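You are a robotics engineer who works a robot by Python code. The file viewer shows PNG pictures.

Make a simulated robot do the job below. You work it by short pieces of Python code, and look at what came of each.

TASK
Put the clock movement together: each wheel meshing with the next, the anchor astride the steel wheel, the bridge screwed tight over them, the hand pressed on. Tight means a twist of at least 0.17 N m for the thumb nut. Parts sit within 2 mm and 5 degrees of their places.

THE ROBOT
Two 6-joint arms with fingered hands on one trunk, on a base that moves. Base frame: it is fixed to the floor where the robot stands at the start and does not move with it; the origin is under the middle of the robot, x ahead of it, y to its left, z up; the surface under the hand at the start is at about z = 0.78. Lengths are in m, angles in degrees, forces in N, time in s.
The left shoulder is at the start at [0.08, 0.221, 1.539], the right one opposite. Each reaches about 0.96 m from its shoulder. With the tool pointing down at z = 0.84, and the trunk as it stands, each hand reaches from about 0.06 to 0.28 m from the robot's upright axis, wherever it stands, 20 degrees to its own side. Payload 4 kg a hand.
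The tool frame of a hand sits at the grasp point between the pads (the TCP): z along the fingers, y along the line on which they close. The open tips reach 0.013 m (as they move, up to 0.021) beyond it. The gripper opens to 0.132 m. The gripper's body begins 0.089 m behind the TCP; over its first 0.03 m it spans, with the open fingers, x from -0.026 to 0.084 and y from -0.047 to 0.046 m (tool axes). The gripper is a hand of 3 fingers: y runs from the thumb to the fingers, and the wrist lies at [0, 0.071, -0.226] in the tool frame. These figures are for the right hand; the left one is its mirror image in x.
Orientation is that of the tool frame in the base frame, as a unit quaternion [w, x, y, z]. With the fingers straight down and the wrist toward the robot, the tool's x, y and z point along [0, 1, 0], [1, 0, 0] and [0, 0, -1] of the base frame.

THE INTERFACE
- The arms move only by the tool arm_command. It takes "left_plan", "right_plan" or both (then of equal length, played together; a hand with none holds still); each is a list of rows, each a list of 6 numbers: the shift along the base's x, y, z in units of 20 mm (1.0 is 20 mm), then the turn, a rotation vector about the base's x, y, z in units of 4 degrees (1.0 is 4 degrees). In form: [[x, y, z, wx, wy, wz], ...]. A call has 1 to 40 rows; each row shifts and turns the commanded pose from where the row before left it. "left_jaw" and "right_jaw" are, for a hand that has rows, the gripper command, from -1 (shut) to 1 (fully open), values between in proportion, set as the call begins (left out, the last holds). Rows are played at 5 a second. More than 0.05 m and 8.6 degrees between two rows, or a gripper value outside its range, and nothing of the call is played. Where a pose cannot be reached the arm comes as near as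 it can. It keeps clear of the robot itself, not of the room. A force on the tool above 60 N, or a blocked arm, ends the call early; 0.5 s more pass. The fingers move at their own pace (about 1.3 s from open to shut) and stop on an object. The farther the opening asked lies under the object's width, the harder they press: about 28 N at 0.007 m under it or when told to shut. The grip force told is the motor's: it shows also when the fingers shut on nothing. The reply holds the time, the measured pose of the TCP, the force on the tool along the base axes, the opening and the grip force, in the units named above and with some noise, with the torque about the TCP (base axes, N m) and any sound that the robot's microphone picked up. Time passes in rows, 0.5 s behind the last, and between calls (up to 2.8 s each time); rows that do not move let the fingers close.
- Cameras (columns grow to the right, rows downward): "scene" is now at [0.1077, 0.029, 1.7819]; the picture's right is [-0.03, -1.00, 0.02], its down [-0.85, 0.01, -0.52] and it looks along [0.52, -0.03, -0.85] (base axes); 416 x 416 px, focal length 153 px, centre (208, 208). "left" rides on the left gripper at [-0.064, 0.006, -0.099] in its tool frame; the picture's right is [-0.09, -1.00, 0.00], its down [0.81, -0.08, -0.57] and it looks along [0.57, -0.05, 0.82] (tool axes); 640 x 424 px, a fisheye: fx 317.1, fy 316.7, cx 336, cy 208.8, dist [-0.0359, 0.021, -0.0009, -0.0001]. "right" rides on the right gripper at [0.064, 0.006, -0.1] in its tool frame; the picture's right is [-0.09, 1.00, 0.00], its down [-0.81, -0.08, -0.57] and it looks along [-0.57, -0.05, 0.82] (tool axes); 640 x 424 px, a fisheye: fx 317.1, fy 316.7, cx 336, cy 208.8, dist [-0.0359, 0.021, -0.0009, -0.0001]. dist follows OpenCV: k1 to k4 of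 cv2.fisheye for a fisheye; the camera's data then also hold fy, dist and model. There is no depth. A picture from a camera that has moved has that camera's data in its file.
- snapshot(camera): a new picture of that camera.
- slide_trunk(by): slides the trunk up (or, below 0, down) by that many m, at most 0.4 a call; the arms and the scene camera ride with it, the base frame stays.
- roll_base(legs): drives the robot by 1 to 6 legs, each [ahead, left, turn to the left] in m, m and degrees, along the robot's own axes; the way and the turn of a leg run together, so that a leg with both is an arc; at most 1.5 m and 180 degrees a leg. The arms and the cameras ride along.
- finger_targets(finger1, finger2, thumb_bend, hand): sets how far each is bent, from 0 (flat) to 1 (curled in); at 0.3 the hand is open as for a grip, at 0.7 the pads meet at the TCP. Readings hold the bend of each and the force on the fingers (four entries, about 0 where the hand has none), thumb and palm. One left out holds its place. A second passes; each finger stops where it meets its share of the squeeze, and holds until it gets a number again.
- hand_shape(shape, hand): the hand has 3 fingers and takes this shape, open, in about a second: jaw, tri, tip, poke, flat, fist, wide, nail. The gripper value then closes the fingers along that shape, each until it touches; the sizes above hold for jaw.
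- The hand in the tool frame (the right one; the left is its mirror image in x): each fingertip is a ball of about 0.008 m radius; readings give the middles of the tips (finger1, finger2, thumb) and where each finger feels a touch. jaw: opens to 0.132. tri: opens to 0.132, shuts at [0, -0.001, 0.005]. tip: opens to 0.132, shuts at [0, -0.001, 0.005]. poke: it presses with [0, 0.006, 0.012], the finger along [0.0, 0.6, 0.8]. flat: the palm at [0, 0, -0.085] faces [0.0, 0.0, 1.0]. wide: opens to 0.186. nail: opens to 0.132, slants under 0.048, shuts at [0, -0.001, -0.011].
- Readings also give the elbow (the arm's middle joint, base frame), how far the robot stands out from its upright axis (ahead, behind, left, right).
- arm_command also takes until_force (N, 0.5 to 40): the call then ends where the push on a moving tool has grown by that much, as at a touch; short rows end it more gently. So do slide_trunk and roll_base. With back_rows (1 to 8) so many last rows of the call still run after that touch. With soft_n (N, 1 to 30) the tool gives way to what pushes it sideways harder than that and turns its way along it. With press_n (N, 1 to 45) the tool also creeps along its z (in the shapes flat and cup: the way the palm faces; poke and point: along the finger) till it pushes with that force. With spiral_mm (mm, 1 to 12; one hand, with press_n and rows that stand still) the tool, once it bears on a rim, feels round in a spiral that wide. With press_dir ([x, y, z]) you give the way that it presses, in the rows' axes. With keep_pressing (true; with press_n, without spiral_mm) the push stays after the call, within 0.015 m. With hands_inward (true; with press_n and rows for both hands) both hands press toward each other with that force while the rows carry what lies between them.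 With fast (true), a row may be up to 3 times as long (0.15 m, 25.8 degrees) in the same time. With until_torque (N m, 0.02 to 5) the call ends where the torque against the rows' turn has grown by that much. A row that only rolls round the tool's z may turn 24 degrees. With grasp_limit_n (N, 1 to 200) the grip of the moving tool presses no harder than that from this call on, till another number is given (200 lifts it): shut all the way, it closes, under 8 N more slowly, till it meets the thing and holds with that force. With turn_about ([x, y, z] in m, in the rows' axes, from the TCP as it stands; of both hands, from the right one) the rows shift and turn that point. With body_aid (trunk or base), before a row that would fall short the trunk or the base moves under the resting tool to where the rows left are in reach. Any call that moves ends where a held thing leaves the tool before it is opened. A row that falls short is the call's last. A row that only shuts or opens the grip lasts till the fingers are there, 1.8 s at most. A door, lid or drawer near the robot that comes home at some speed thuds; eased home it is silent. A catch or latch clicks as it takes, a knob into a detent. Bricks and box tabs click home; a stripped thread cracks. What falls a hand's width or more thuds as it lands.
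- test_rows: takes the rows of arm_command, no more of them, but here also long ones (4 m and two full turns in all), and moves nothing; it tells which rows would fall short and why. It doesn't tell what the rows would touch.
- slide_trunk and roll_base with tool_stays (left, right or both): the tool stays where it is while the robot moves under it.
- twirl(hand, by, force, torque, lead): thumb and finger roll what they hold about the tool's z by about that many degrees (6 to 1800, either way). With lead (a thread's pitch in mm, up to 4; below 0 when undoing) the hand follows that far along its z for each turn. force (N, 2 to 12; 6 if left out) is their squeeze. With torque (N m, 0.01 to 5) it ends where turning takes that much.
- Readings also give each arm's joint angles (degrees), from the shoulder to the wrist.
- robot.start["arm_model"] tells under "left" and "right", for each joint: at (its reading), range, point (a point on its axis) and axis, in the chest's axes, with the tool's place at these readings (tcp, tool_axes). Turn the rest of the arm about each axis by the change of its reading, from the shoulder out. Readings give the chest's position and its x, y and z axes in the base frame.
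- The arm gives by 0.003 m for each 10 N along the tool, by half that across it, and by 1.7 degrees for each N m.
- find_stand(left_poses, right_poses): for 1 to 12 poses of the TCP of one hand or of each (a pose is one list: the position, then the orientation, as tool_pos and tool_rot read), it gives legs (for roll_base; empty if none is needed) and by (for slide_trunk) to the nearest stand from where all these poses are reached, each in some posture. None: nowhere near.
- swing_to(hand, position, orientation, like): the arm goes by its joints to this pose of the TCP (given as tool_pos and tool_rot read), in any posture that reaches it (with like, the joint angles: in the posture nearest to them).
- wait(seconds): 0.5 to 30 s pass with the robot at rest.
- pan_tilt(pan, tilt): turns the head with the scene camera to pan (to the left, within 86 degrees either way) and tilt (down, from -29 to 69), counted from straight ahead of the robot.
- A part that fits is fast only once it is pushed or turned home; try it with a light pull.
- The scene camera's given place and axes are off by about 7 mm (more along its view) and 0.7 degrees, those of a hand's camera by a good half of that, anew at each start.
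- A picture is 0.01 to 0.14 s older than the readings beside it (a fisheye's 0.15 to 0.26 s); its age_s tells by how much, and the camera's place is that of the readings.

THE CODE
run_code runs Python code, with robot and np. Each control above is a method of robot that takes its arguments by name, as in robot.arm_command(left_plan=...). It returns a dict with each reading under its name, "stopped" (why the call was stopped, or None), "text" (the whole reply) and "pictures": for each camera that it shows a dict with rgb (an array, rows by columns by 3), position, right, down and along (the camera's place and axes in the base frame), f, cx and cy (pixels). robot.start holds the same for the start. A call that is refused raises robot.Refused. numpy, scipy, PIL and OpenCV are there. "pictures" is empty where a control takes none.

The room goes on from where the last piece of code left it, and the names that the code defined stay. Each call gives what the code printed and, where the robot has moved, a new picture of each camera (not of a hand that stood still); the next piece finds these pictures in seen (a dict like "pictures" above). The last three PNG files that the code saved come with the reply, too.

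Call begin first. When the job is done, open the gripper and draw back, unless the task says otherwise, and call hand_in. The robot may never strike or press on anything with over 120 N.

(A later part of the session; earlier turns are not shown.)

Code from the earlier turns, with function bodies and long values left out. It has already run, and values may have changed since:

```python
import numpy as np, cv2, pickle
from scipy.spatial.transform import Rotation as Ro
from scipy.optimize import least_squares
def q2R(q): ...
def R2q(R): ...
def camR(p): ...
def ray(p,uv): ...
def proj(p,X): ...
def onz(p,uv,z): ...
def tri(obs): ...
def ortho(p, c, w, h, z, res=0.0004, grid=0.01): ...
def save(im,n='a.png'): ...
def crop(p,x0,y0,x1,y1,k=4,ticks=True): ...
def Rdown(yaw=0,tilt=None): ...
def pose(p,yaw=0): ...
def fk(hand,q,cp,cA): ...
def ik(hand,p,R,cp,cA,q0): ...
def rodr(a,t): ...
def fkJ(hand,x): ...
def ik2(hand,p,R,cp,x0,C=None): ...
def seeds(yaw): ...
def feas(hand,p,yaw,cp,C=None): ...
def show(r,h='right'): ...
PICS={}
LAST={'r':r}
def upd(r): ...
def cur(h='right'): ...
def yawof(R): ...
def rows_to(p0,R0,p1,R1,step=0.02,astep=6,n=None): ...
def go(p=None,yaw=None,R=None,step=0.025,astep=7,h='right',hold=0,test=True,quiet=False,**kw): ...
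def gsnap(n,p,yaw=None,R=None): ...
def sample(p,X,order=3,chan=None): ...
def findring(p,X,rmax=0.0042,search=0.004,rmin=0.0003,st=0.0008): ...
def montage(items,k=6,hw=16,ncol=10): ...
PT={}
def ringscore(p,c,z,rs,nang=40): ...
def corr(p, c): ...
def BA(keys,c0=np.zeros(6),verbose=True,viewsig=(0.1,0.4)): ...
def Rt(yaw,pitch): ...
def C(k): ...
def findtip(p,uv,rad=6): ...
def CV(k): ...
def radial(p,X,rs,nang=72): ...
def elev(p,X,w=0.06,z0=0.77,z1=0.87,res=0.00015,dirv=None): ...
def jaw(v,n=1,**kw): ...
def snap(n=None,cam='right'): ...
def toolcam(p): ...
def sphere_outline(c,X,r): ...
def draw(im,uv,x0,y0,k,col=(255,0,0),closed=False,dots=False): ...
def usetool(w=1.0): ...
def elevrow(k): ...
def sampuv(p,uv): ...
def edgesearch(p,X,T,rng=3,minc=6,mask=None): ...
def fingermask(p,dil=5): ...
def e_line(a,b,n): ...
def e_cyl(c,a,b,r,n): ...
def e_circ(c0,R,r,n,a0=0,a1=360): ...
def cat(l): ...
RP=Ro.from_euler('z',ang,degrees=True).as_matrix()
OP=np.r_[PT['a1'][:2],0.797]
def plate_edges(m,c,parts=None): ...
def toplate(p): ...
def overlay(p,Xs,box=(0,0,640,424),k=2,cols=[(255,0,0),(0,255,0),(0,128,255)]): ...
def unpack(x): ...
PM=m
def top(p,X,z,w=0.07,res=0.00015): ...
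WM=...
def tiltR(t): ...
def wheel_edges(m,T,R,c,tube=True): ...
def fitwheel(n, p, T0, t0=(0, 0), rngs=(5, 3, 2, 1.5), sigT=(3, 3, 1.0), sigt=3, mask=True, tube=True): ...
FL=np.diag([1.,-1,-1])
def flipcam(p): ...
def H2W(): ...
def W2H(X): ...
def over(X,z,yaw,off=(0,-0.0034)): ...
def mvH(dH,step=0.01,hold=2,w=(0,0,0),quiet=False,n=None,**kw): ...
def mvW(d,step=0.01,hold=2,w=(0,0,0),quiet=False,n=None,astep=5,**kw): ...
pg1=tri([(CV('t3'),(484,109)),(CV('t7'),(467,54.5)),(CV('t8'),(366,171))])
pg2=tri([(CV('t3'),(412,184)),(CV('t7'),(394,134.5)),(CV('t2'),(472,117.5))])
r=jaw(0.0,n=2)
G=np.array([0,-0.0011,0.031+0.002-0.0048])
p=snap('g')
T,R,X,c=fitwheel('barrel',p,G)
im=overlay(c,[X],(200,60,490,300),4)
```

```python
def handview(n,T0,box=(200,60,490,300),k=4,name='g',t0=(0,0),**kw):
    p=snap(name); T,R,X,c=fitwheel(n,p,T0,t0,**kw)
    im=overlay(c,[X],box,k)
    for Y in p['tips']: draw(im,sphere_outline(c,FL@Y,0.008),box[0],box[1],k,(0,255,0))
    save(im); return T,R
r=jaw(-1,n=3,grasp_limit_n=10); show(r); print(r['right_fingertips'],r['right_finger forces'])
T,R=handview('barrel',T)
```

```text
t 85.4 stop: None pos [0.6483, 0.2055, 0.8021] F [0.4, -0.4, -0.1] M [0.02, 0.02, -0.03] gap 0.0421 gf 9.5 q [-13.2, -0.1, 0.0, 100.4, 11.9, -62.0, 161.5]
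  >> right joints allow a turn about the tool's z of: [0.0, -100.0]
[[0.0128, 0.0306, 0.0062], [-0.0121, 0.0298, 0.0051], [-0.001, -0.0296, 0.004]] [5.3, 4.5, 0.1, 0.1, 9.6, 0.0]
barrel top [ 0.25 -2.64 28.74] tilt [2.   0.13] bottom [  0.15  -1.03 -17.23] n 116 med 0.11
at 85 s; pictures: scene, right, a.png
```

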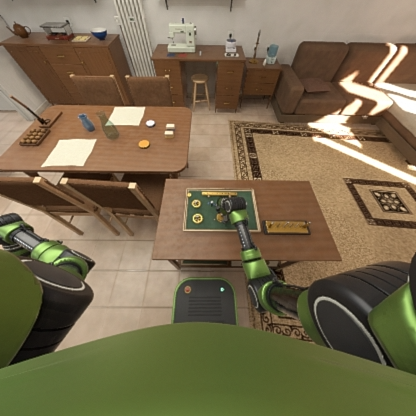

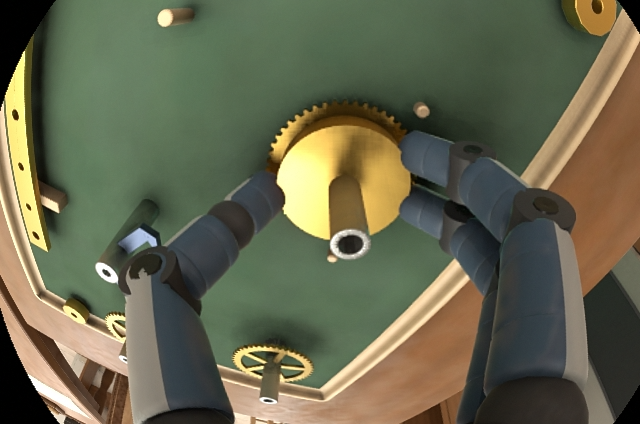

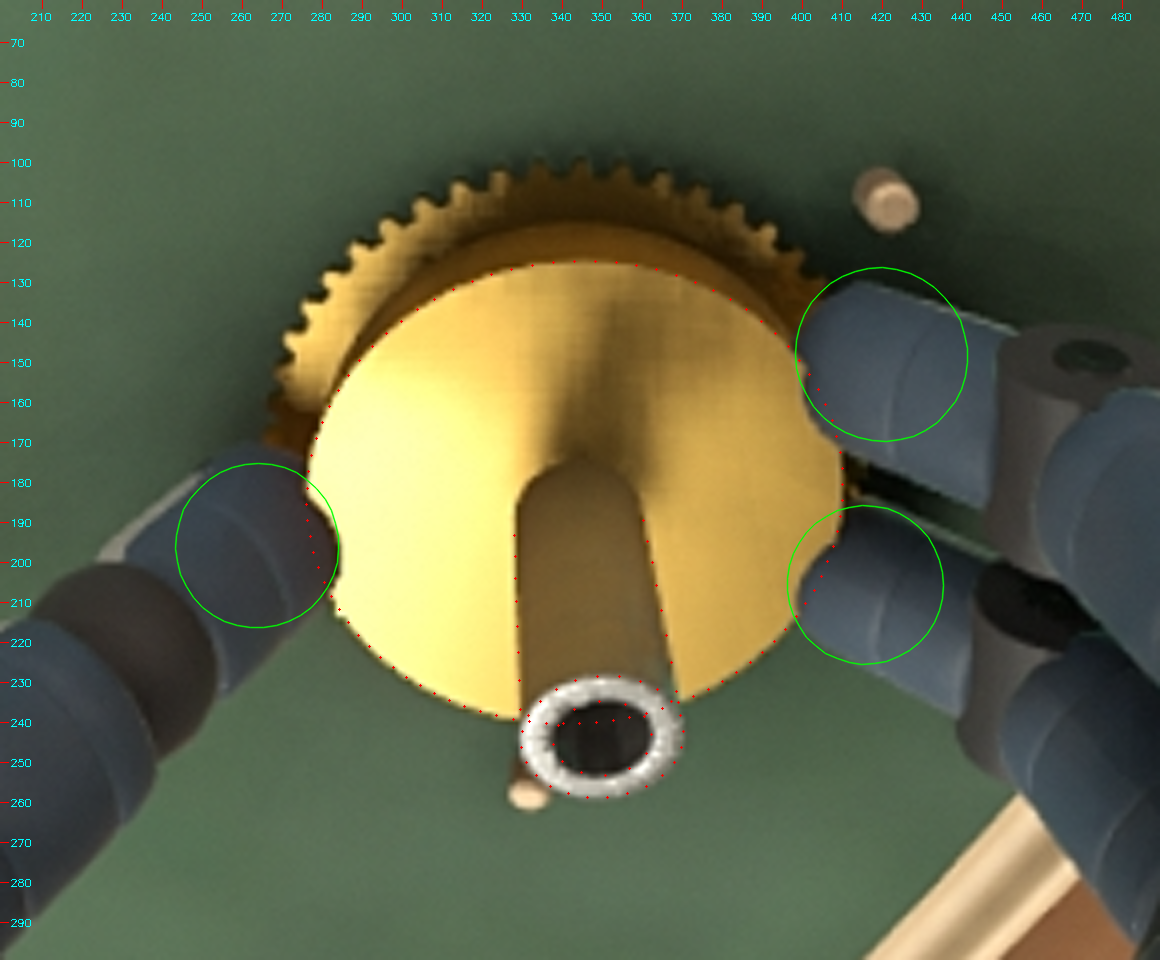

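```python
mvW([0,0,0.008],step=0.003,hold=3)
mvW([0,0,0.022],step=0.006,hold=3)
T,R=handview('barrel',T,t0=(2,0))
mvW([0,0,0.07],step=0.02,hold=3)
T,R=handview('barrel',T,t0=(2,0))
```

```text
t 86.7 stop: None pos [0.6485, 0.2057, 0.8118] F [0.6, -0.3, -1.4] M [0.04, -0.01, -0.03] gap 0.0418 gf 10.0 q [-13.1, -0.1, 0.0, 101.8, 11.8, -63.4, 161.8]
  >> right joints allow a turn about the tool's z of: [0.0, -90.0]
t 88.2 stop: None pos [0.6494, 0.205, 0.8347] F [-1.2, -1.4, -0.8] M [0.04, 0.0, 0.02] gap 0.0418 gf 10.0 q [-13.0, 0.4, 0.0, 105.1, 11.5, -67.1, 162.6]
  >> right joints allow a turn about the tool's z of: [0.0, -90.0]
barrel top [ 0.09 -2.43 28.62] tilt [ 1.74 -0.15] bottom [  0.21  -1.03 -17.36] n 117 med 0.17
t 89.7 stop: None pos [0.6476, 0.2054, 0.9036] F [0.4, -0.3, -0.6] M [-0.02, 0.0, 0.03] gap 0.0417 gf 9.6 q [-13.1, 3.1, 0.0, 114.1, 10.8, -78.5, 165.0]
  >> right joints allow a turn about the tool's z of: [0.0, -70.0]
barrel top [ 0.13 -2.52 28.62] tilt [ 1.88 -0.22] bottom [  0.3   -1.01 -17.36] n 117 med 0.18
at 90 s; pictures: scene, right, a.png
```

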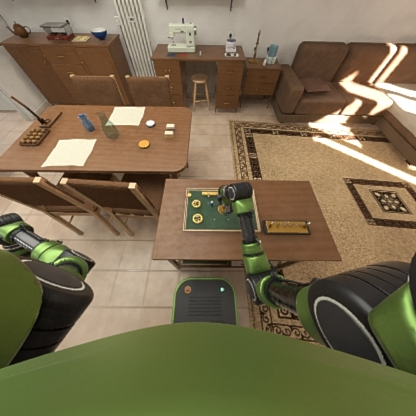

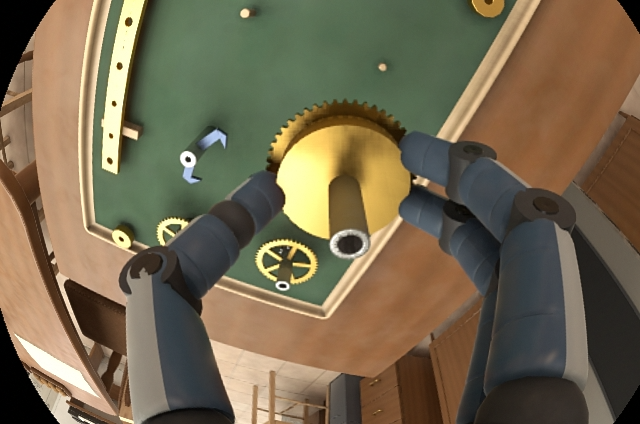

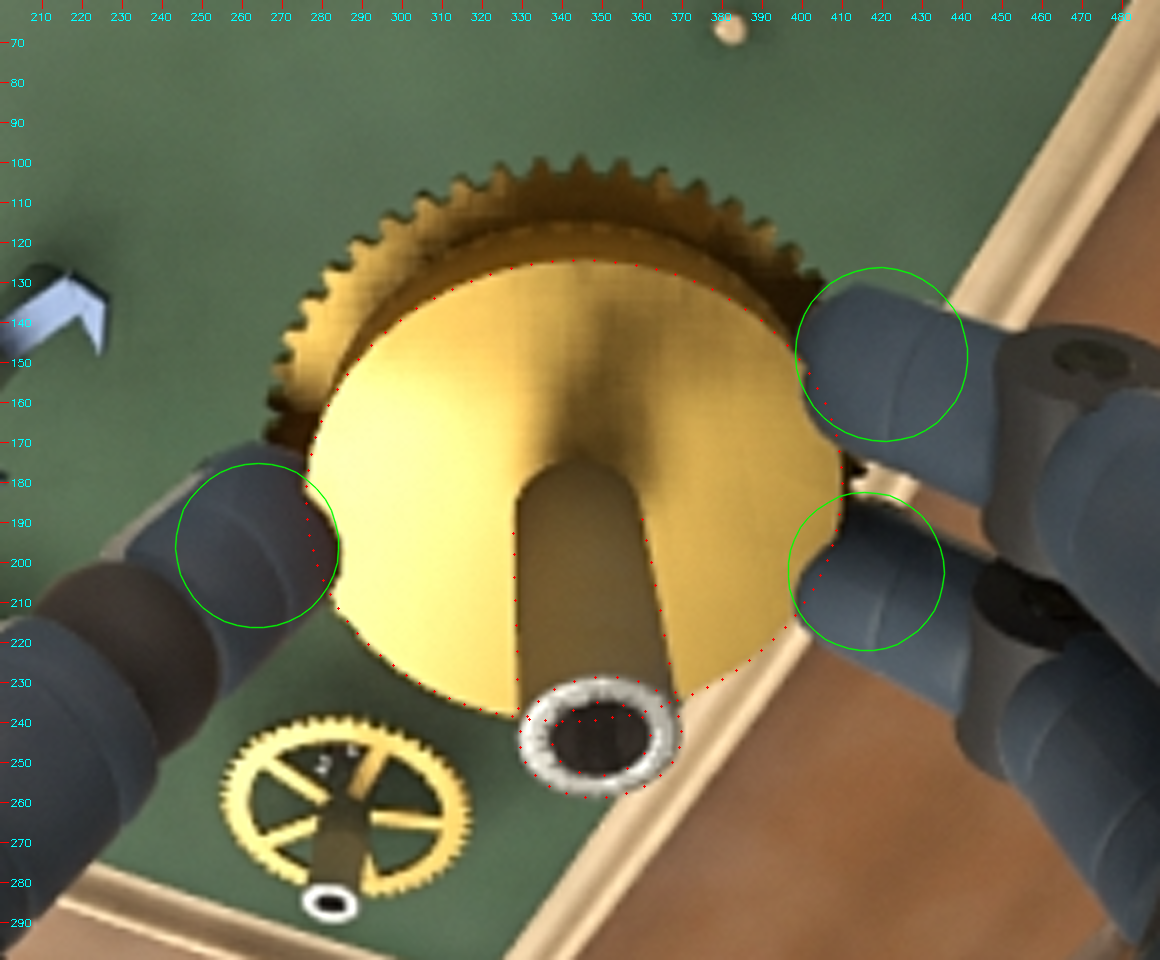

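```python
def PW(x,y=0,z=0): return OP+RP@np.array([x,y,z])/1000
AX=dict(barrel=0.,wA=PM['a2'],wB=PM['a3'],steel=PM['a4'],anchor=PM['a5'])
PM['h1']=52.5;PM['h2']=61.4;PM['hs']=60.5
def hullmask(c,pts,dil=3):
    m=np.zeros(c['rgb'].shape[:2],np.uint8); h=cv2.convexHull(proj(c,pts).round().astype(np.int32)); cv2.fillConvexPoly(m,h,1)
    return cv2.dilate(m,np.ones((2*dil+1,2*dil+1),np.uint8))>0
RO=dict(barrel=31.5,wA=28.5,wB=25.5,steel=20.5,anchor=27)
def partmask(c,n,T,R):
    ax=R[:,2]; dz=WM[n]['dz'] if n in WM else 14
    z0,z1=(dz,46) if n=='barrel' else (dz,dz+3.5)
    m=hullmask(c,np.vstack([e_circ(T-ax*z/1000,R,RO[n]/1000,30)[0] for z in (z0,z1)]))
    return m|hullmask(c,np.vstack([e_circ(T-ax*z/1000,R,0.0062,12)[0] for z in (0,46)]))
def handmask(p):
    c=flipcam(p); m=fingermask(p,5)
    # dark knuckles: close the gaps along the fingers
    m=cv2.morphologyEx(m.astype(np.uint8),cv2.MORPH_CLOSE,cv2.getStructuringElement(cv2.MORPH_ELLIPSE,(31,31)))>0
    return m
PLACED=[]
def fitplate(p,mask=None,parts=None,rngs=(6,4,2.5,1.5),edges=None,x0=None):
    # returns pose of the plate in the H frame (O,R)
    edges=edges or (lambda cpos: plate_edges(PM,cpos,parts))
    c=flipcam(p); RH=p['tR']@FL; O0=RH.T@(OP-p['tp']); R0=RH.T@RP
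    mk=handmask(p); mk=mk if mask is None else mk|mask
    cp=R0.T@(c['position']-O0)
    def cam(x):
        q=dict(c); R=Ro.from_rotvec(np.radians(x[:3])).as_matrix()@R0; O=Ro.from_rotvec(np.radians(x[:3])).as_matrix()@O0+x[3:]/1000
        q['position']=R.T@(c['position']-O); q['right'],q['down'],q['along']=(R.T@camR(c)).T; return q,O,R
    x=np.zeros(6) if x0 is None else np.array(x0,float)
    for rng in rngs:
        q=cam(x)[0]; X,Tg=edges(q['position']); E=edgesearch(q,X,Tg,rng=rng,mask=mk)
        f=lambda x: np.r_[((proj(cam(x)[0],X)-E[0])*E[1]).sum(1)*E[2]/0.6,x[:3]/0.25,x[3:]/1.2]
        r=least_squares(f,x,loss='cauchy',f_scale=1.2 if rng<3 else 3,max_nfev=20); x=r.x
    q,O,R=cam(x); sd=np.sqrt(np.diag(np.linalg.inv(r.jac.T@r.jac)))
    print('plate d',x.round(2),'sd',sd.round(2),'n',E[2].sum(),'med',round(np.median(np.abs(r.fun[:-6][E[2]]))*0.6,2))
    return O,R,O+X[E[2]]@R.T
def look(n,box=(170,0,510,340),k=3,parts=None):
    global T,R,OH,RPH
    p=snap('g'); tl=np.degrees(Ro.from_matrix(R).as_rotvec()[:2])
    T,R,X,c=fitwheel(n,p,T,tl,rngs=(3,2,1.5))
    mk=partmask(c,n,T,R)
    OH,RPH,Y=fitplate(p,mk,parts)
    B=RPH.T@(T-R[:,2]*0.046-OH)*1000; ax=RPH.T@R[:,2]
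    print('bottom in plate frame',(B-[AX[n],0,0]).round(2),'lean deg',np.degrees(ax[:2]).round(2))
    save(overlay(c,[X,Y],box,k)); return B,ax
def align(n,z,tilt=True,dy=(0,0),**kw):
    # move so that the tube's bottom is over the arbor at plate height z (mm)
    B=T-R[:,2]*0.046; A=OH+RPH@np.array([AX[n]+dy[0],dy[1],z])/1000
    w=np.cross(R[:,2],RPH[:,2]) if tilt else np.zeros(3)
    d=A-Ro.from_rotvec(w).as_matrix()@B
    return mvH(d,w=np.degrees(w),**kw)
tgt=PW(0,0,53+22)+[0,0,0.0174]
go([0.58,0.05,0.905],-175)
go(over(tgt,tgt[2],-192,(0.0003,-0.001)),-192,hold=2)
B,ax=look('barrel')
```

```text
t 91.8 stop: None pos [0.5818, 0.05, 0.9056] F [0.2, -0.2, -1.5] M [-0.02, -0.03, 0.0] gap 0.0416 gf 9.3 q [11.2, -3.3, 0.0, 121.5, 17.8, -81.9, 155.2]
  >> right joints allow a turn about the tool's z of: [10.0, -60.0]
t 94.3 stop: None pos [0.5244, -0.0866, 0.8872] F [-0.3, 0.1, -1.4] M [-0.02, -0.02, 0.01] gap 0.0419 gf 10.2 q [32.2, -1.7, 0.0, 116.7, 20.0, -80.1, 150.9]
  >> right joints allow a turn about the tool's z of: [20.0, -60.0]
barrel top [ 0.95 -2.21 28.64] tilt [1.99 0.64] bottom [  0.43  -0.61 -17.33] n 115 med 0.16
plate d [-0.09 -0.21 -0.08  1.16  0.64 -0.74] sd [0.15 0.47 0.18 0.78 0.25 0.51] n 61 med 0.29
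bottom in plate frame [-0.8   0.14 73.62] lean deg [ 0.6  -1.86]
at 94 s; pictures: scene, right, a.png
```

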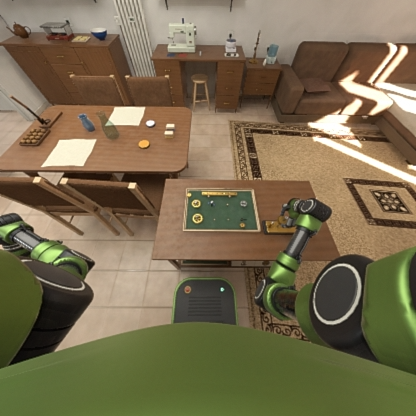

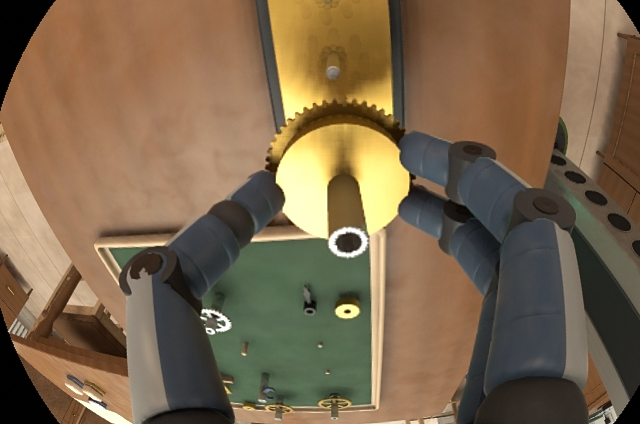

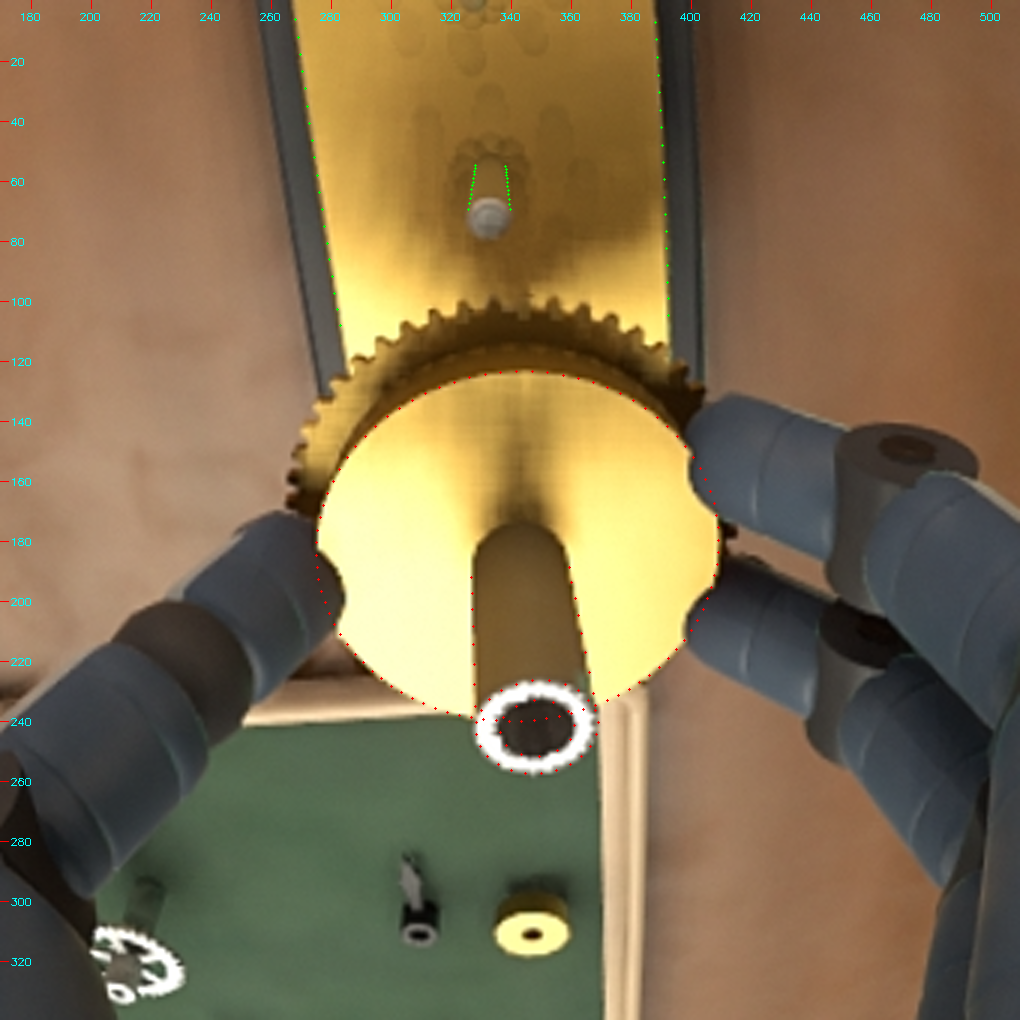

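```python
pe0=plate_edges
def plate_edges(m,c,parts=None):
    L=[pe0(m,c,parts)]
    for i in range(1,6):
        if parts is not None and i not in parts: continue
        x=m.get('a%d'%i,0)/1000; h=(m['h2'] if i==2 else m['h1'])/1000
        L.append(e_circ(np.array([x,0,h-0.0008]),np.eye(3),m['r%d'%i]/1000*0.97,20))
    return cat(L)
B,ax=look('barrel')
align('barrel',57,step=0.006)
B,ax=look('barrel',box=(230,0,450,280),k=4)
```

```text
barrel top [ 0.94 -2.22 28.63] tilt [1.99 0.64] bottom [  0.43  -0.61 -17.34] n 115 med 0.18
plate d [-0.09 -0.2  -0.08  1.19  0.66 -0.75] sd [0.1  0.4  0.18 0.24 0.17 0.48] n 79 med 0.27
bottom in plate frame [-0.82  0.12 73.61] lean deg [ 0.58 -1.87]
t 95.4 stop: None pos [0.5232, -0.0872, 0.8707] F [0.4, 0.2, -0.9] M [-0.01, 0.02, 0.0] gap 0.0419 gf 10.2 q [31.5, -1.6, 0.0, 114.0, 18.7, -78.9, 150.5]
  >> right joints allow a turn about the tool's z of: [20.0, -60.0]
barrel top [ 1.05 -2.16 28.8 ] tilt [1.9  0.69] bottom [  0.49  -0.63 -17.17] n 118 med 0.16
plate d [-0.51 -0.13 -0.05  0.9  -0.85 -0.99] sd [0.1  0.31 0.17 0.15 0.14 0.4 ] n 79 med 0.27
bottom in plate frame [ 0.47  0.2  57.52] lean deg [ 0.22 -0.43]
at 95 s; pictures: scene, right, a.png
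```

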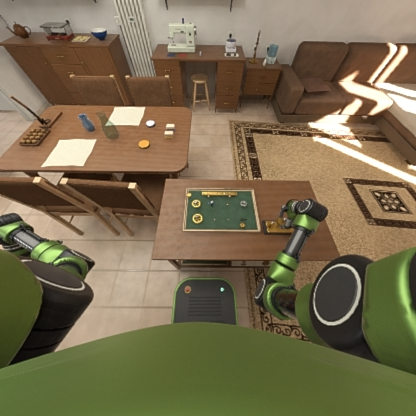

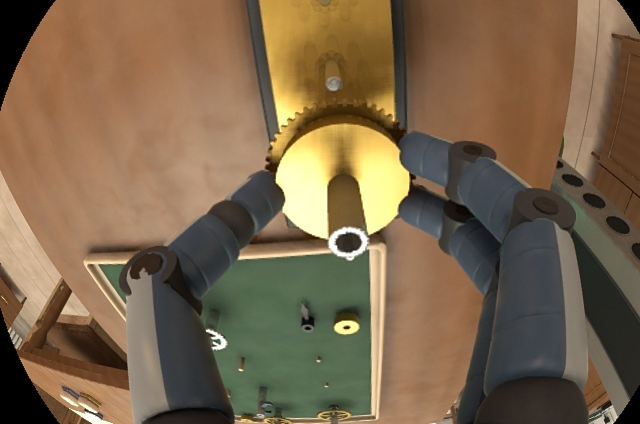

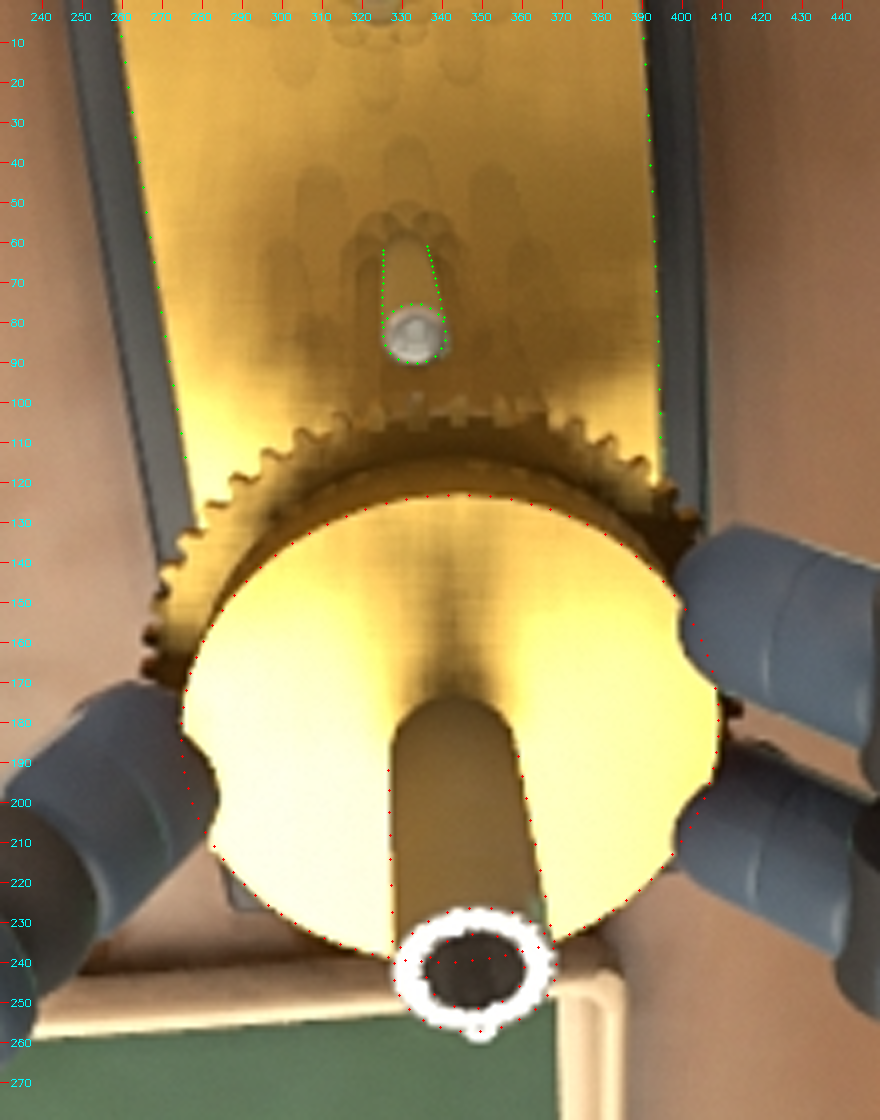

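```python
align('barrel',55,step=0.006)
B,ax=look('barrel',box=(230,0,450,280),k=4)
r=mvW([0,0,-0.010],step=0.001,hold=3,until_force=3)
B,ax=look('barrel',box=(230,0,450,280),k=4)
```

```text
t 96.2 stop: None pos [0.5246, -0.0875, 0.8703] F [-0.1, -0.9, -1.1] M [0.0, -0.01, -0.02] gap 0.0419 gf 10.0 q [31.2, -1.6, 0.0, 113.8, 18.1, -78.7, 150.6]
  >> right joints allow a turn about the tool's z of: [20.0, -60.0]
barrel top [ 0.97 -2.18 28.74] tilt [1.95 0.6 ] bottom [  0.49  -0.62 -17.23] n 118 med 0.12
plate d [ 0.05 -0.14  0.01  1.36  0.83  0.41] sd [0.08 0.3  0.15 0.13 0.13 0.38] n 77 med 0.21
bottom in plate frame [ 0.16 -0.31 55.72] lean deg [-0.31  0.28]
t 99.0 stop: None pos [0.5242, -0.0858, 0.86] F [-0.4, -1.8, -0.4] M [-0.04, 0.0, 0.05] gap 0.0421 gf 9.8 q [31.1, -2.2, 0.0, 112.6, 18.3, -76.9, 150.1]
  >> right joints allow a turn about the tool's z of: [20.0, -70.0]
barrel top [ 0.91 -2.08 28.77] tilt [1.92 0.31] bottom [  0.67  -0.54 -17.2 ] n 117 med 0.14
plate d [-0.25 -0.17  0.05  0.41 -0.1   0.88] sd [0.08 0.18 0.11 0.11 0.09 0.22] n 78 med 0.18
bottom in plate frame [-0.35  0.02 44.94] lean deg [-0.41  0.02]
at 99 s; pictures: scene, right, a.png
```

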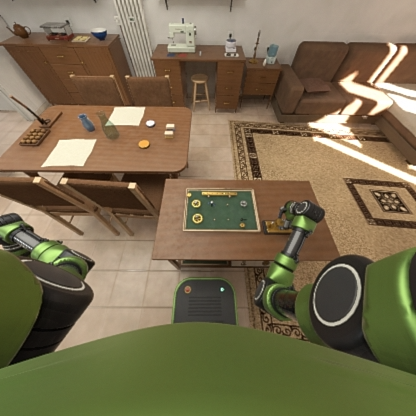

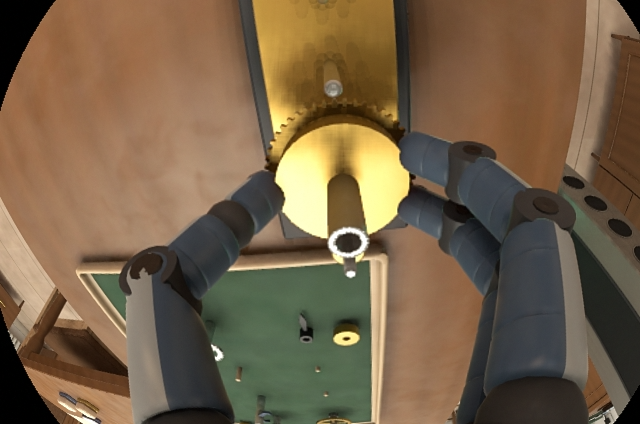

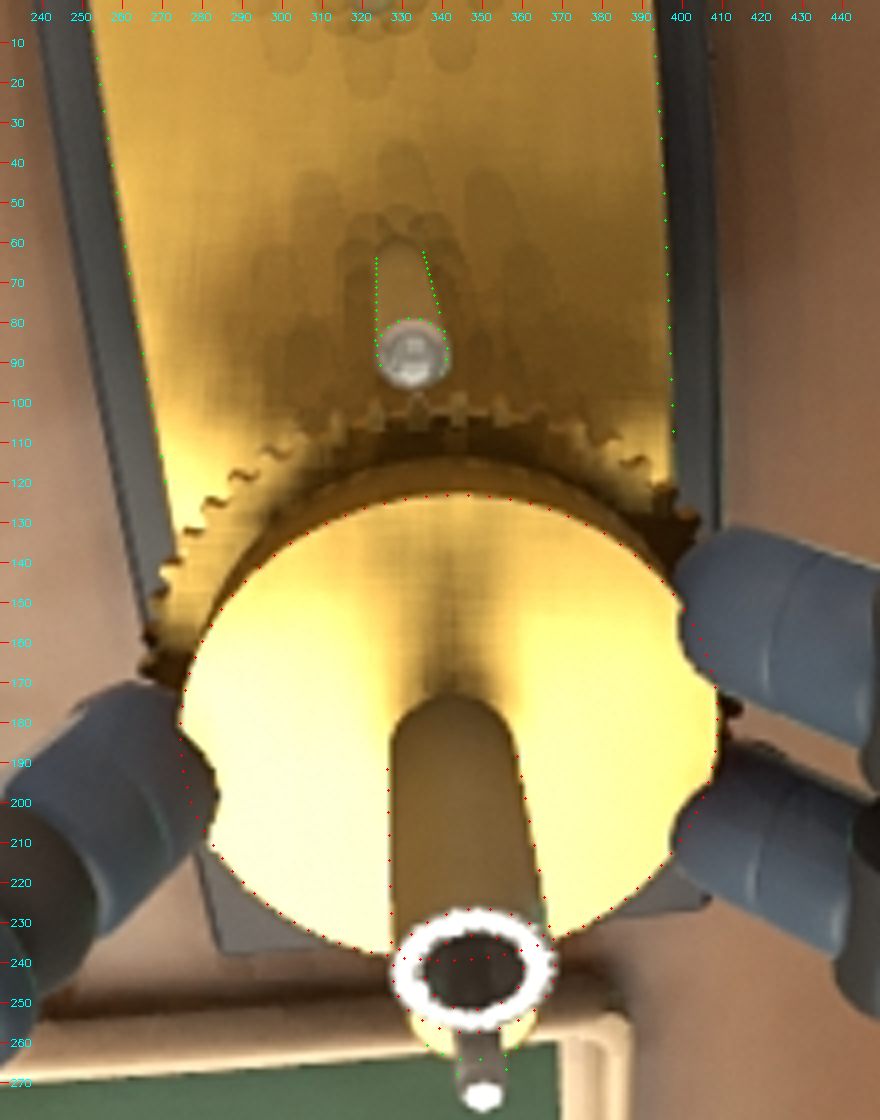

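```python
r=mvW(RP@np.array([0.0004,0,-0.018]),step=0.002,hold=3,until_force=4)
B,ax=look('barrel',box=(230,0,450,280),k=4)
r=mvW(RP@np.array([-B[0]*0.0005,-B[1]*0.0005,-0.018]),step=0.002,hold=3,until_force=4)
B,ax=look('barrel',box=(230,0,450,280),k=4)
```

```text
t 101.8 stop: None pos [0.5236, -0.0867, 0.8415] F [0.6, 0.6, -0.5] M [-0.01, -0.01, 0.01] gap 0.0421 gf 9.8 q [31.3, -2.7, 0.0, 110.2, 18.6, -74.2, 149.0]
  >> right joints allow a turn about the tool's z of: [20.0, -70.0]
barrel top [ 1.32 -2.18 28.45] tilt [2.2 0.7] bottom [  0.76  -0.42 -17.51] n 100 med 0.19
plate d [-0.44 -0.26  0.16  1.12 -0.04  0.14] sd [0.12 0.31 0.09 0.45 0.06 0.24] n 82 med 0.25
bottom in plate frame [ 0.01 -0.24 26.87] lean deg [ 0.07 -0.45]
t 104.6 stop: None pos [0.5231, -0.086, 0.8229] F [-0.6, 0.8, 0.2] M [-0.03, 0.02, -0.02] gap 0.0413 gf 9.7 q [31.2, -3.1, 0.0, 107.6, 18.9, -71.3, 148.0]
  >> right joints allow a turn about the tool's z of: [20.0, -70.0]
barrel top [ 1.49 -1.99 28.45] tilt [1.63 0.69] bottom [  0.93  -0.69 -17.53] n 95 med 0.24
plate d [-0.33 -0.33 -0.06  0.21 -1.16 -0.57] sd [0.13 0.21 0.08 0.41 0.04 0.2 ] n 108 med 0.22
bottom in plate frame [ 0.48 -0.03  8.94] lean deg [0.14 0.23]
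at 105 s; pictures: scene, right, a.png
```

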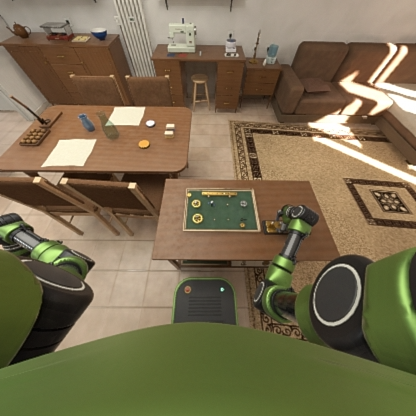

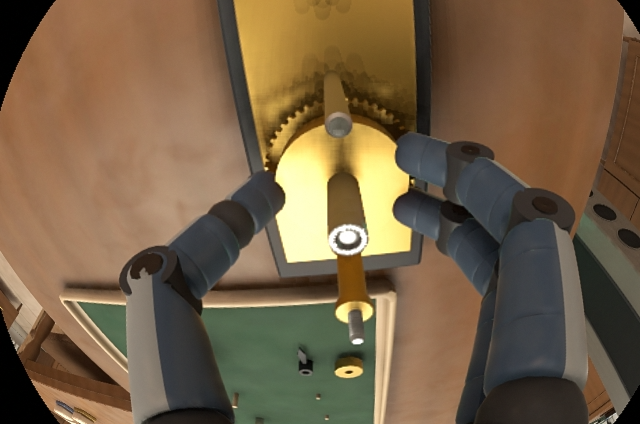

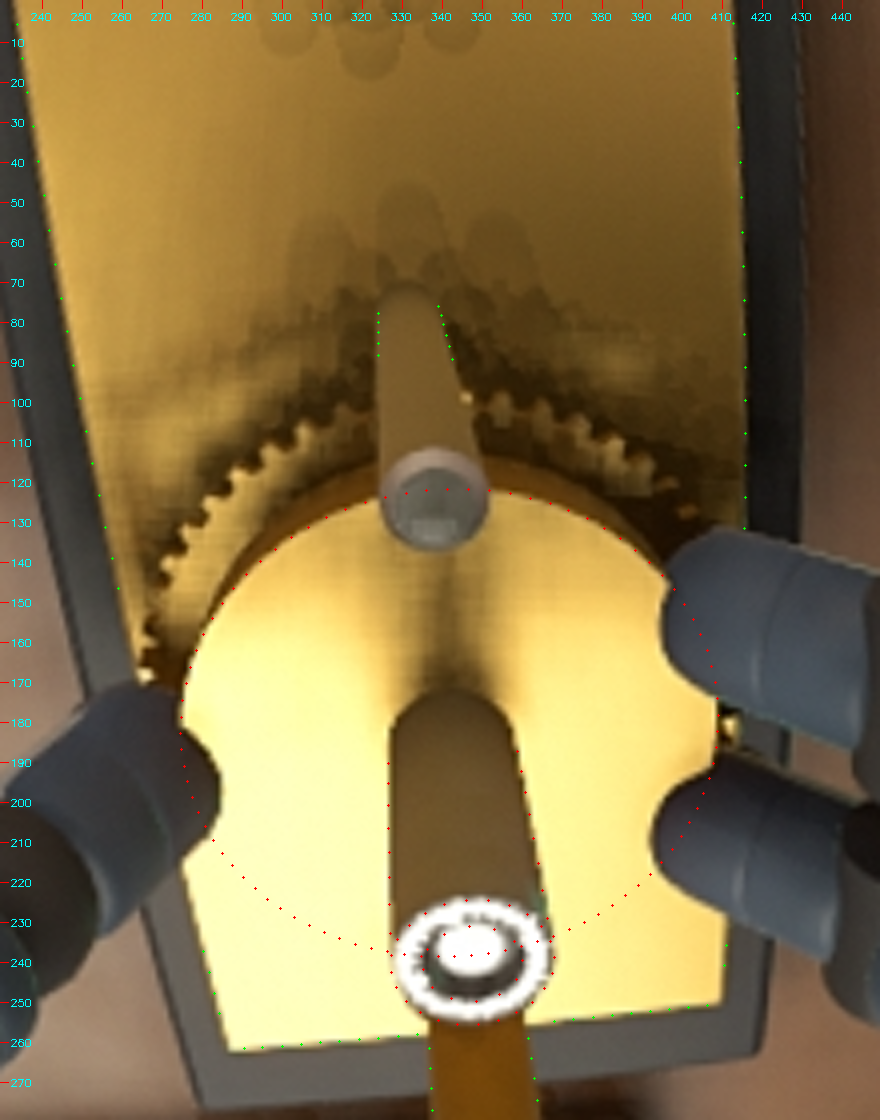

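```python
r=mvW([0,0,-0.011],step=0.001,hold=3,until_force=3)
B,ax=look('barrel',box=(230,0,450,280),k=4)
r=jaw(0.0,n=3); show(r)
r=mvW([0,0,0.03],step=0.01)
T=T-[0,0,0.03]
B,ax=look('barrel',box=(230,0,450,280),k=4)
```

```text
t 107.3 stop: stopped in row 11 (right hand): the force on the tool changed by as much as was asked; the commanded pose now lies on the row's line, as far along as the tool got pos [0.5239, -0.0851, 0.8164] F [1.9, 0.6, 1.1] M [0.03, 0.01, 0.0] gap 0.0408 gf 10.2 q [31.3, -3.3, 0.0, 106.4, 19.1, -70.1, 147.6]
  >> right joints allow a turn about the tool's z of: [20.0, -80.0]
  >> stopped in row 11 (right hand): the force on the tool changed by as much as was asked; the commanded pose now lies on the row's line, as far along as the tool got
barrel top [ 1.14 -2.25 28.18] tilt [2.21 0.01] bottom [  1.13  -0.47 -17.78] n 82 med 0.19
plate d [-0.2  -0.34  0.   -0.84 -0.46  0.96] sd [0.1  0.08 0.06 0.18 0.04 0.14] n 115 med 0.21
bottom in plate frame [ 0.7  -0.01  0.69] lean deg [-0.54 -0.23]
t 108.9 stop: None pos [0.5237, -0.0852, 0.8162] F [-0.1, -0.5, -0.5] M [0.02, 0.01, 0.01] gap 0.0655 gf 0.1 q [31.3, -3.3, 0.0, 106.4, 19.1, -70.0, 147.5]
  >> right joints allow a turn about the tool's z of: [20.0, -80.0]
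t 110.0 stop: None pos [0.5234, -0.086, 0.8451] F [0.1, -0.2, 1.1] M [0.02, 0.0, 0.0] gap 0.0655 gf 0.1 q [31.2, -2.7, 0.0, 110.7, 18.5, -74.7, 149.3]
  >> right joints allow a turn about the tool's z of: [20.0, -70.0]
barrel top [ 0.38 -1.05 -1.61] tilt [ 2.05 -0.73] bottom [  0.97   0.59 -47.58] n 90 med 0.18
plate d [ 0.08 -0.32  0.04 -0.04 -0.62  0.6 ] sd [0.11 0.17 0.06 0.34 0.08 0.21] n 118 med 0.21
bottom in plate frame [ 0.98 -0.08 -0.08] lean deg [-1.25 -0.1 ]
at 110 s; pictures: scene, right, a.png
```

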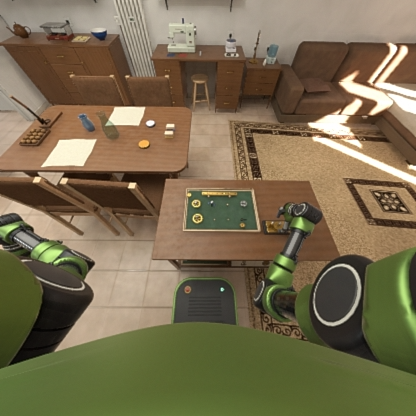

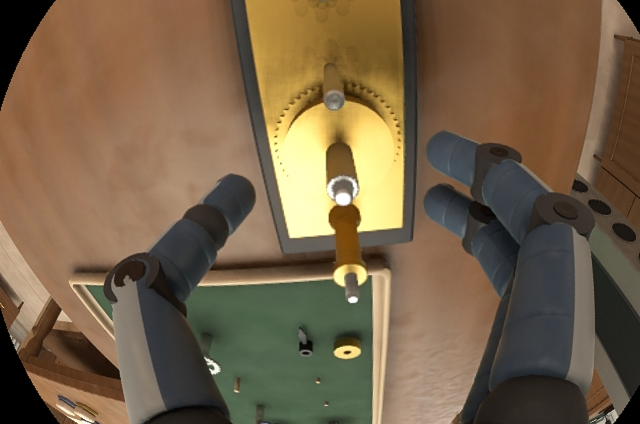

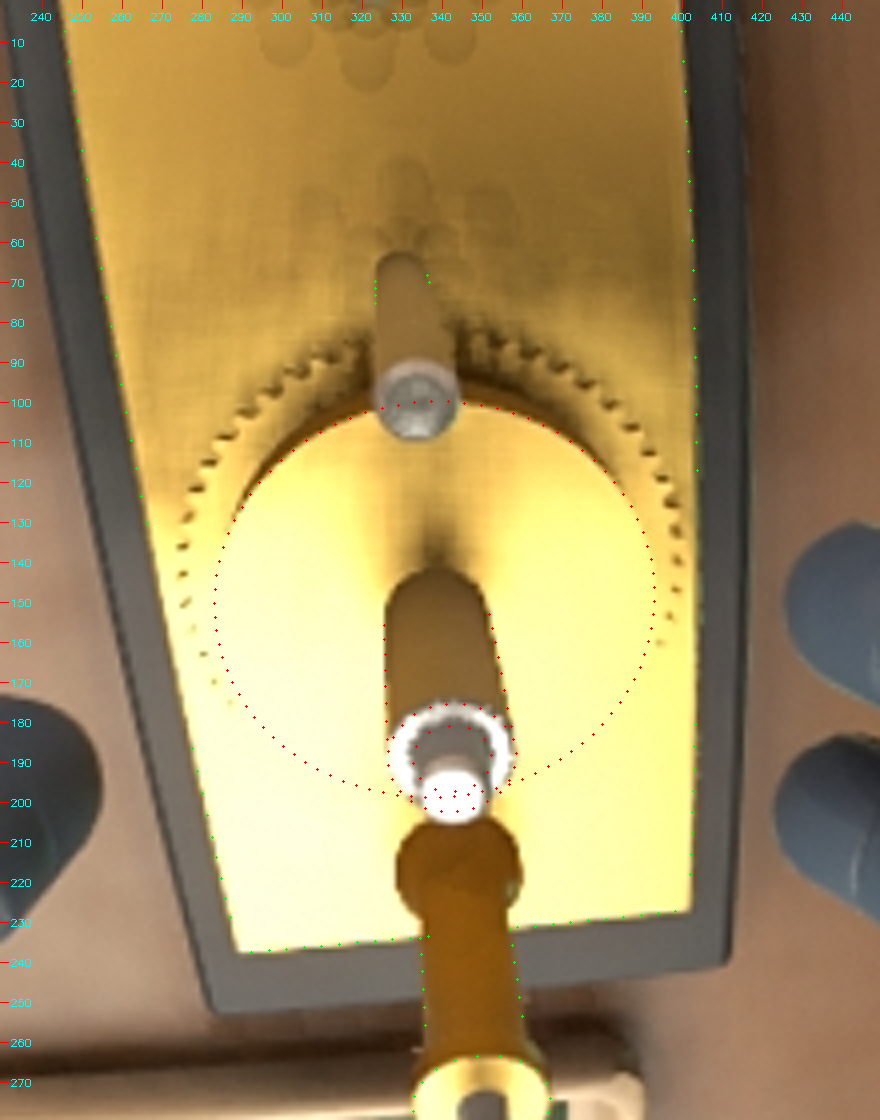

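```python
mvW([0,0,0.055],step=0.02,hold=0)
r=jaw(0.08,n=1)
go([0.60,0.12,0.90],-160)
go(over(PT['wA'],0.86,-135,(0,-0.0011)),-135,hold=2)
p=snap('g'); T,R,X,c=fitwheel('wA',p,W2H(PT['wA']))
def gripT(n,dy=-0.0011,zc=0.0046,th=3.0): return np.array([0,dy,(WM[n]['dz']+th/2)/1000-zc])
G=gripT('wA')
mvH(T-G+[0,0,0.012],step=0.012)
T,R=handview('wA',G-[0,0,0.012])
mvH(T-G,step=0.006)
T,R=handview('wA',G); print(G,LAST['r']['right_fingertips'])
```

```text
t 111.2 stop: None pos [0.5252, -0.0873, 0.9002] F [-0.2, 1.5, 0.5] M [0.0, -0.02, -0.04] gap 0.0655 gf 0.1 q [31.2, -0.1, 0.0, 117.6, 18.0, -83.6, 152.2]
  >> right joints allow a turn about the tool's z of: [20.0, -60.0]
t 114.2 stop: None pos [0.5986, 0.122, 0.9007] F [0.5, 1.0, 0.3] M [-0.01, 0.0, 0.02] gap 0.0706 gf 0.1 q [1.4, -2.8, 0.0, 120.1, 20.8, -82.9, 150.7]
  >> right joints allow a turn about the tool's z of: [20.0, -60.0]
t 116.8 stop: None pos [0.6648, 0.3487, 0.8589] F [-0.6, 0.6, 0.4] M [-0.03, 0.01, 0.01] gap 0.0706 gf 0.0 q [-28.3, 8.7, 0.0, 99.6, 18.7, -72.5, 151.7]
  >> right joints allow a turn about the tool's z of: [10.0, -80.0]
wA top [ -1.01  -2.27 -28.83] tilt [-0.25 -0.22] bottom [ -0.84  -2.46 -74.83] n 137 med 0.14
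t 118.2 stop: None pos [0.6633, 0.3478, 0.818] F [0.0, -0.5, -0.6] M [-0.01, 0.0, 0.0] gap 0.0706 gf 0.0 q [-28.3, 7.5, 0.0, 94.2, 19.6, -66.2, 149.4]
  >> right joints allow a turn about the tool's z of: [10.0, -90.0]
wA top [-0.04 -0.79 12.02] tilt [-0.17 -0.26] bottom [  0.16  -0.93 -33.98] n 132 med 0.17
t 119.0 stop: None pos [0.6636, 0.3477, 0.8085] F [-0.1, 0.6, 0.8] M [0.03, -0.02, 0.01] gap 0.0706 gf 0.0 q [-28.3, 7.3, 0.0, 92.6, 19.8, -64.6, 148.7]
  >> right joints allow a turn about the tool's z of: [10.0, -90.0]
wA top [ 0.04 -0.55 22.31] tilt [-0.09 -0.28] bottom [  0.27  -0.62 -23.69] n 133 med 0.18
[ 0.     -0.0011  0.0231] [[0.0118, 0.0433, 0.0058], [-0.0123, 0.0431, 0.005], [0.0005, -0.045, 0.003]]
at 119 s; pictures: scene, right, a.png
```

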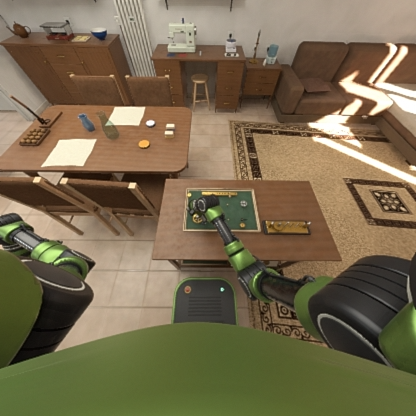

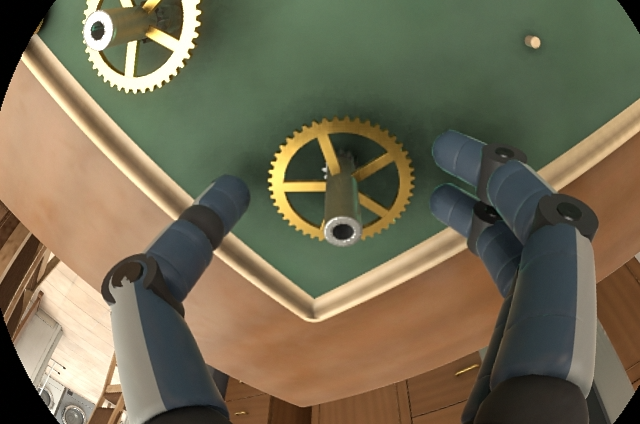

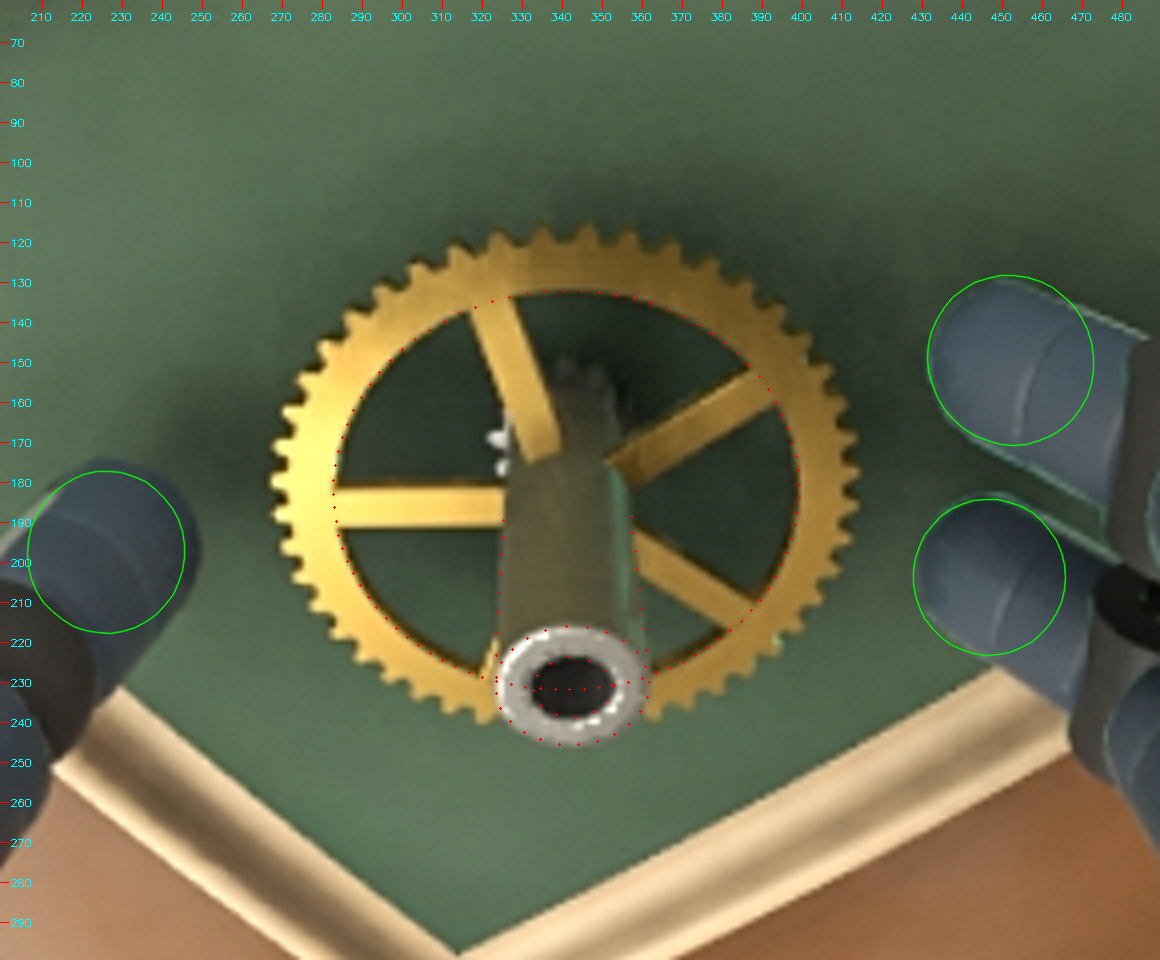

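```python
mvH(T-G)
T,R=handview('wA',G)
r=jaw(-1,n=3,grasp_limit_n=8); show(r); print(r['right_fingertips'],r['right_finger forces'])
T,R=handview('wA',T)
```

```text
t 119.9 stop: None pos [0.6646, 0.3484, 0.8069] F [0.1, 0.4, -0.7] M [0.01, -0.03, 0.02] gap 0.0706 gf 0.0 q [-28.4, 7.5, 0.0, 92.2, 19.9, -64.4, 148.7]
  >> right joints allow a turn about the tool's z of: [10.0, -90.0]
wA top [-0.14 -1.65 24.06] tilt [-0.12 -0.25] bottom [  0.06  -1.75 -21.94] n 134 med 0.14
t 121.8 stop: None pos [0.6646, 0.3483, 0.8068] F [-0.2, 0.1, 0.1] M [0.0, 0.02, 0.02] gap 0.0462 gf 7.9 q [-28.4, 7.5, 0.0, 92.2, 19.9, -64.4, 148.7]
  >> right joints allow a turn about the tool's z of: [10.0, -90.0]
[[0.0116, 0.0318, 0.0052], [-0.0122, 0.0324, 0.005], [-0.0005, -0.0302, 0.0036]] [3.6, 3.7, 0.1, 0.1, 7.1, 0.0]
wA top [-0.59 -1.58 24.27] tilt [ 0.27 -1.41] bottom [  0.54  -1.37 -21.71] n 131 med 0.23
at 122 s; pictures: scene, right, a.png
```

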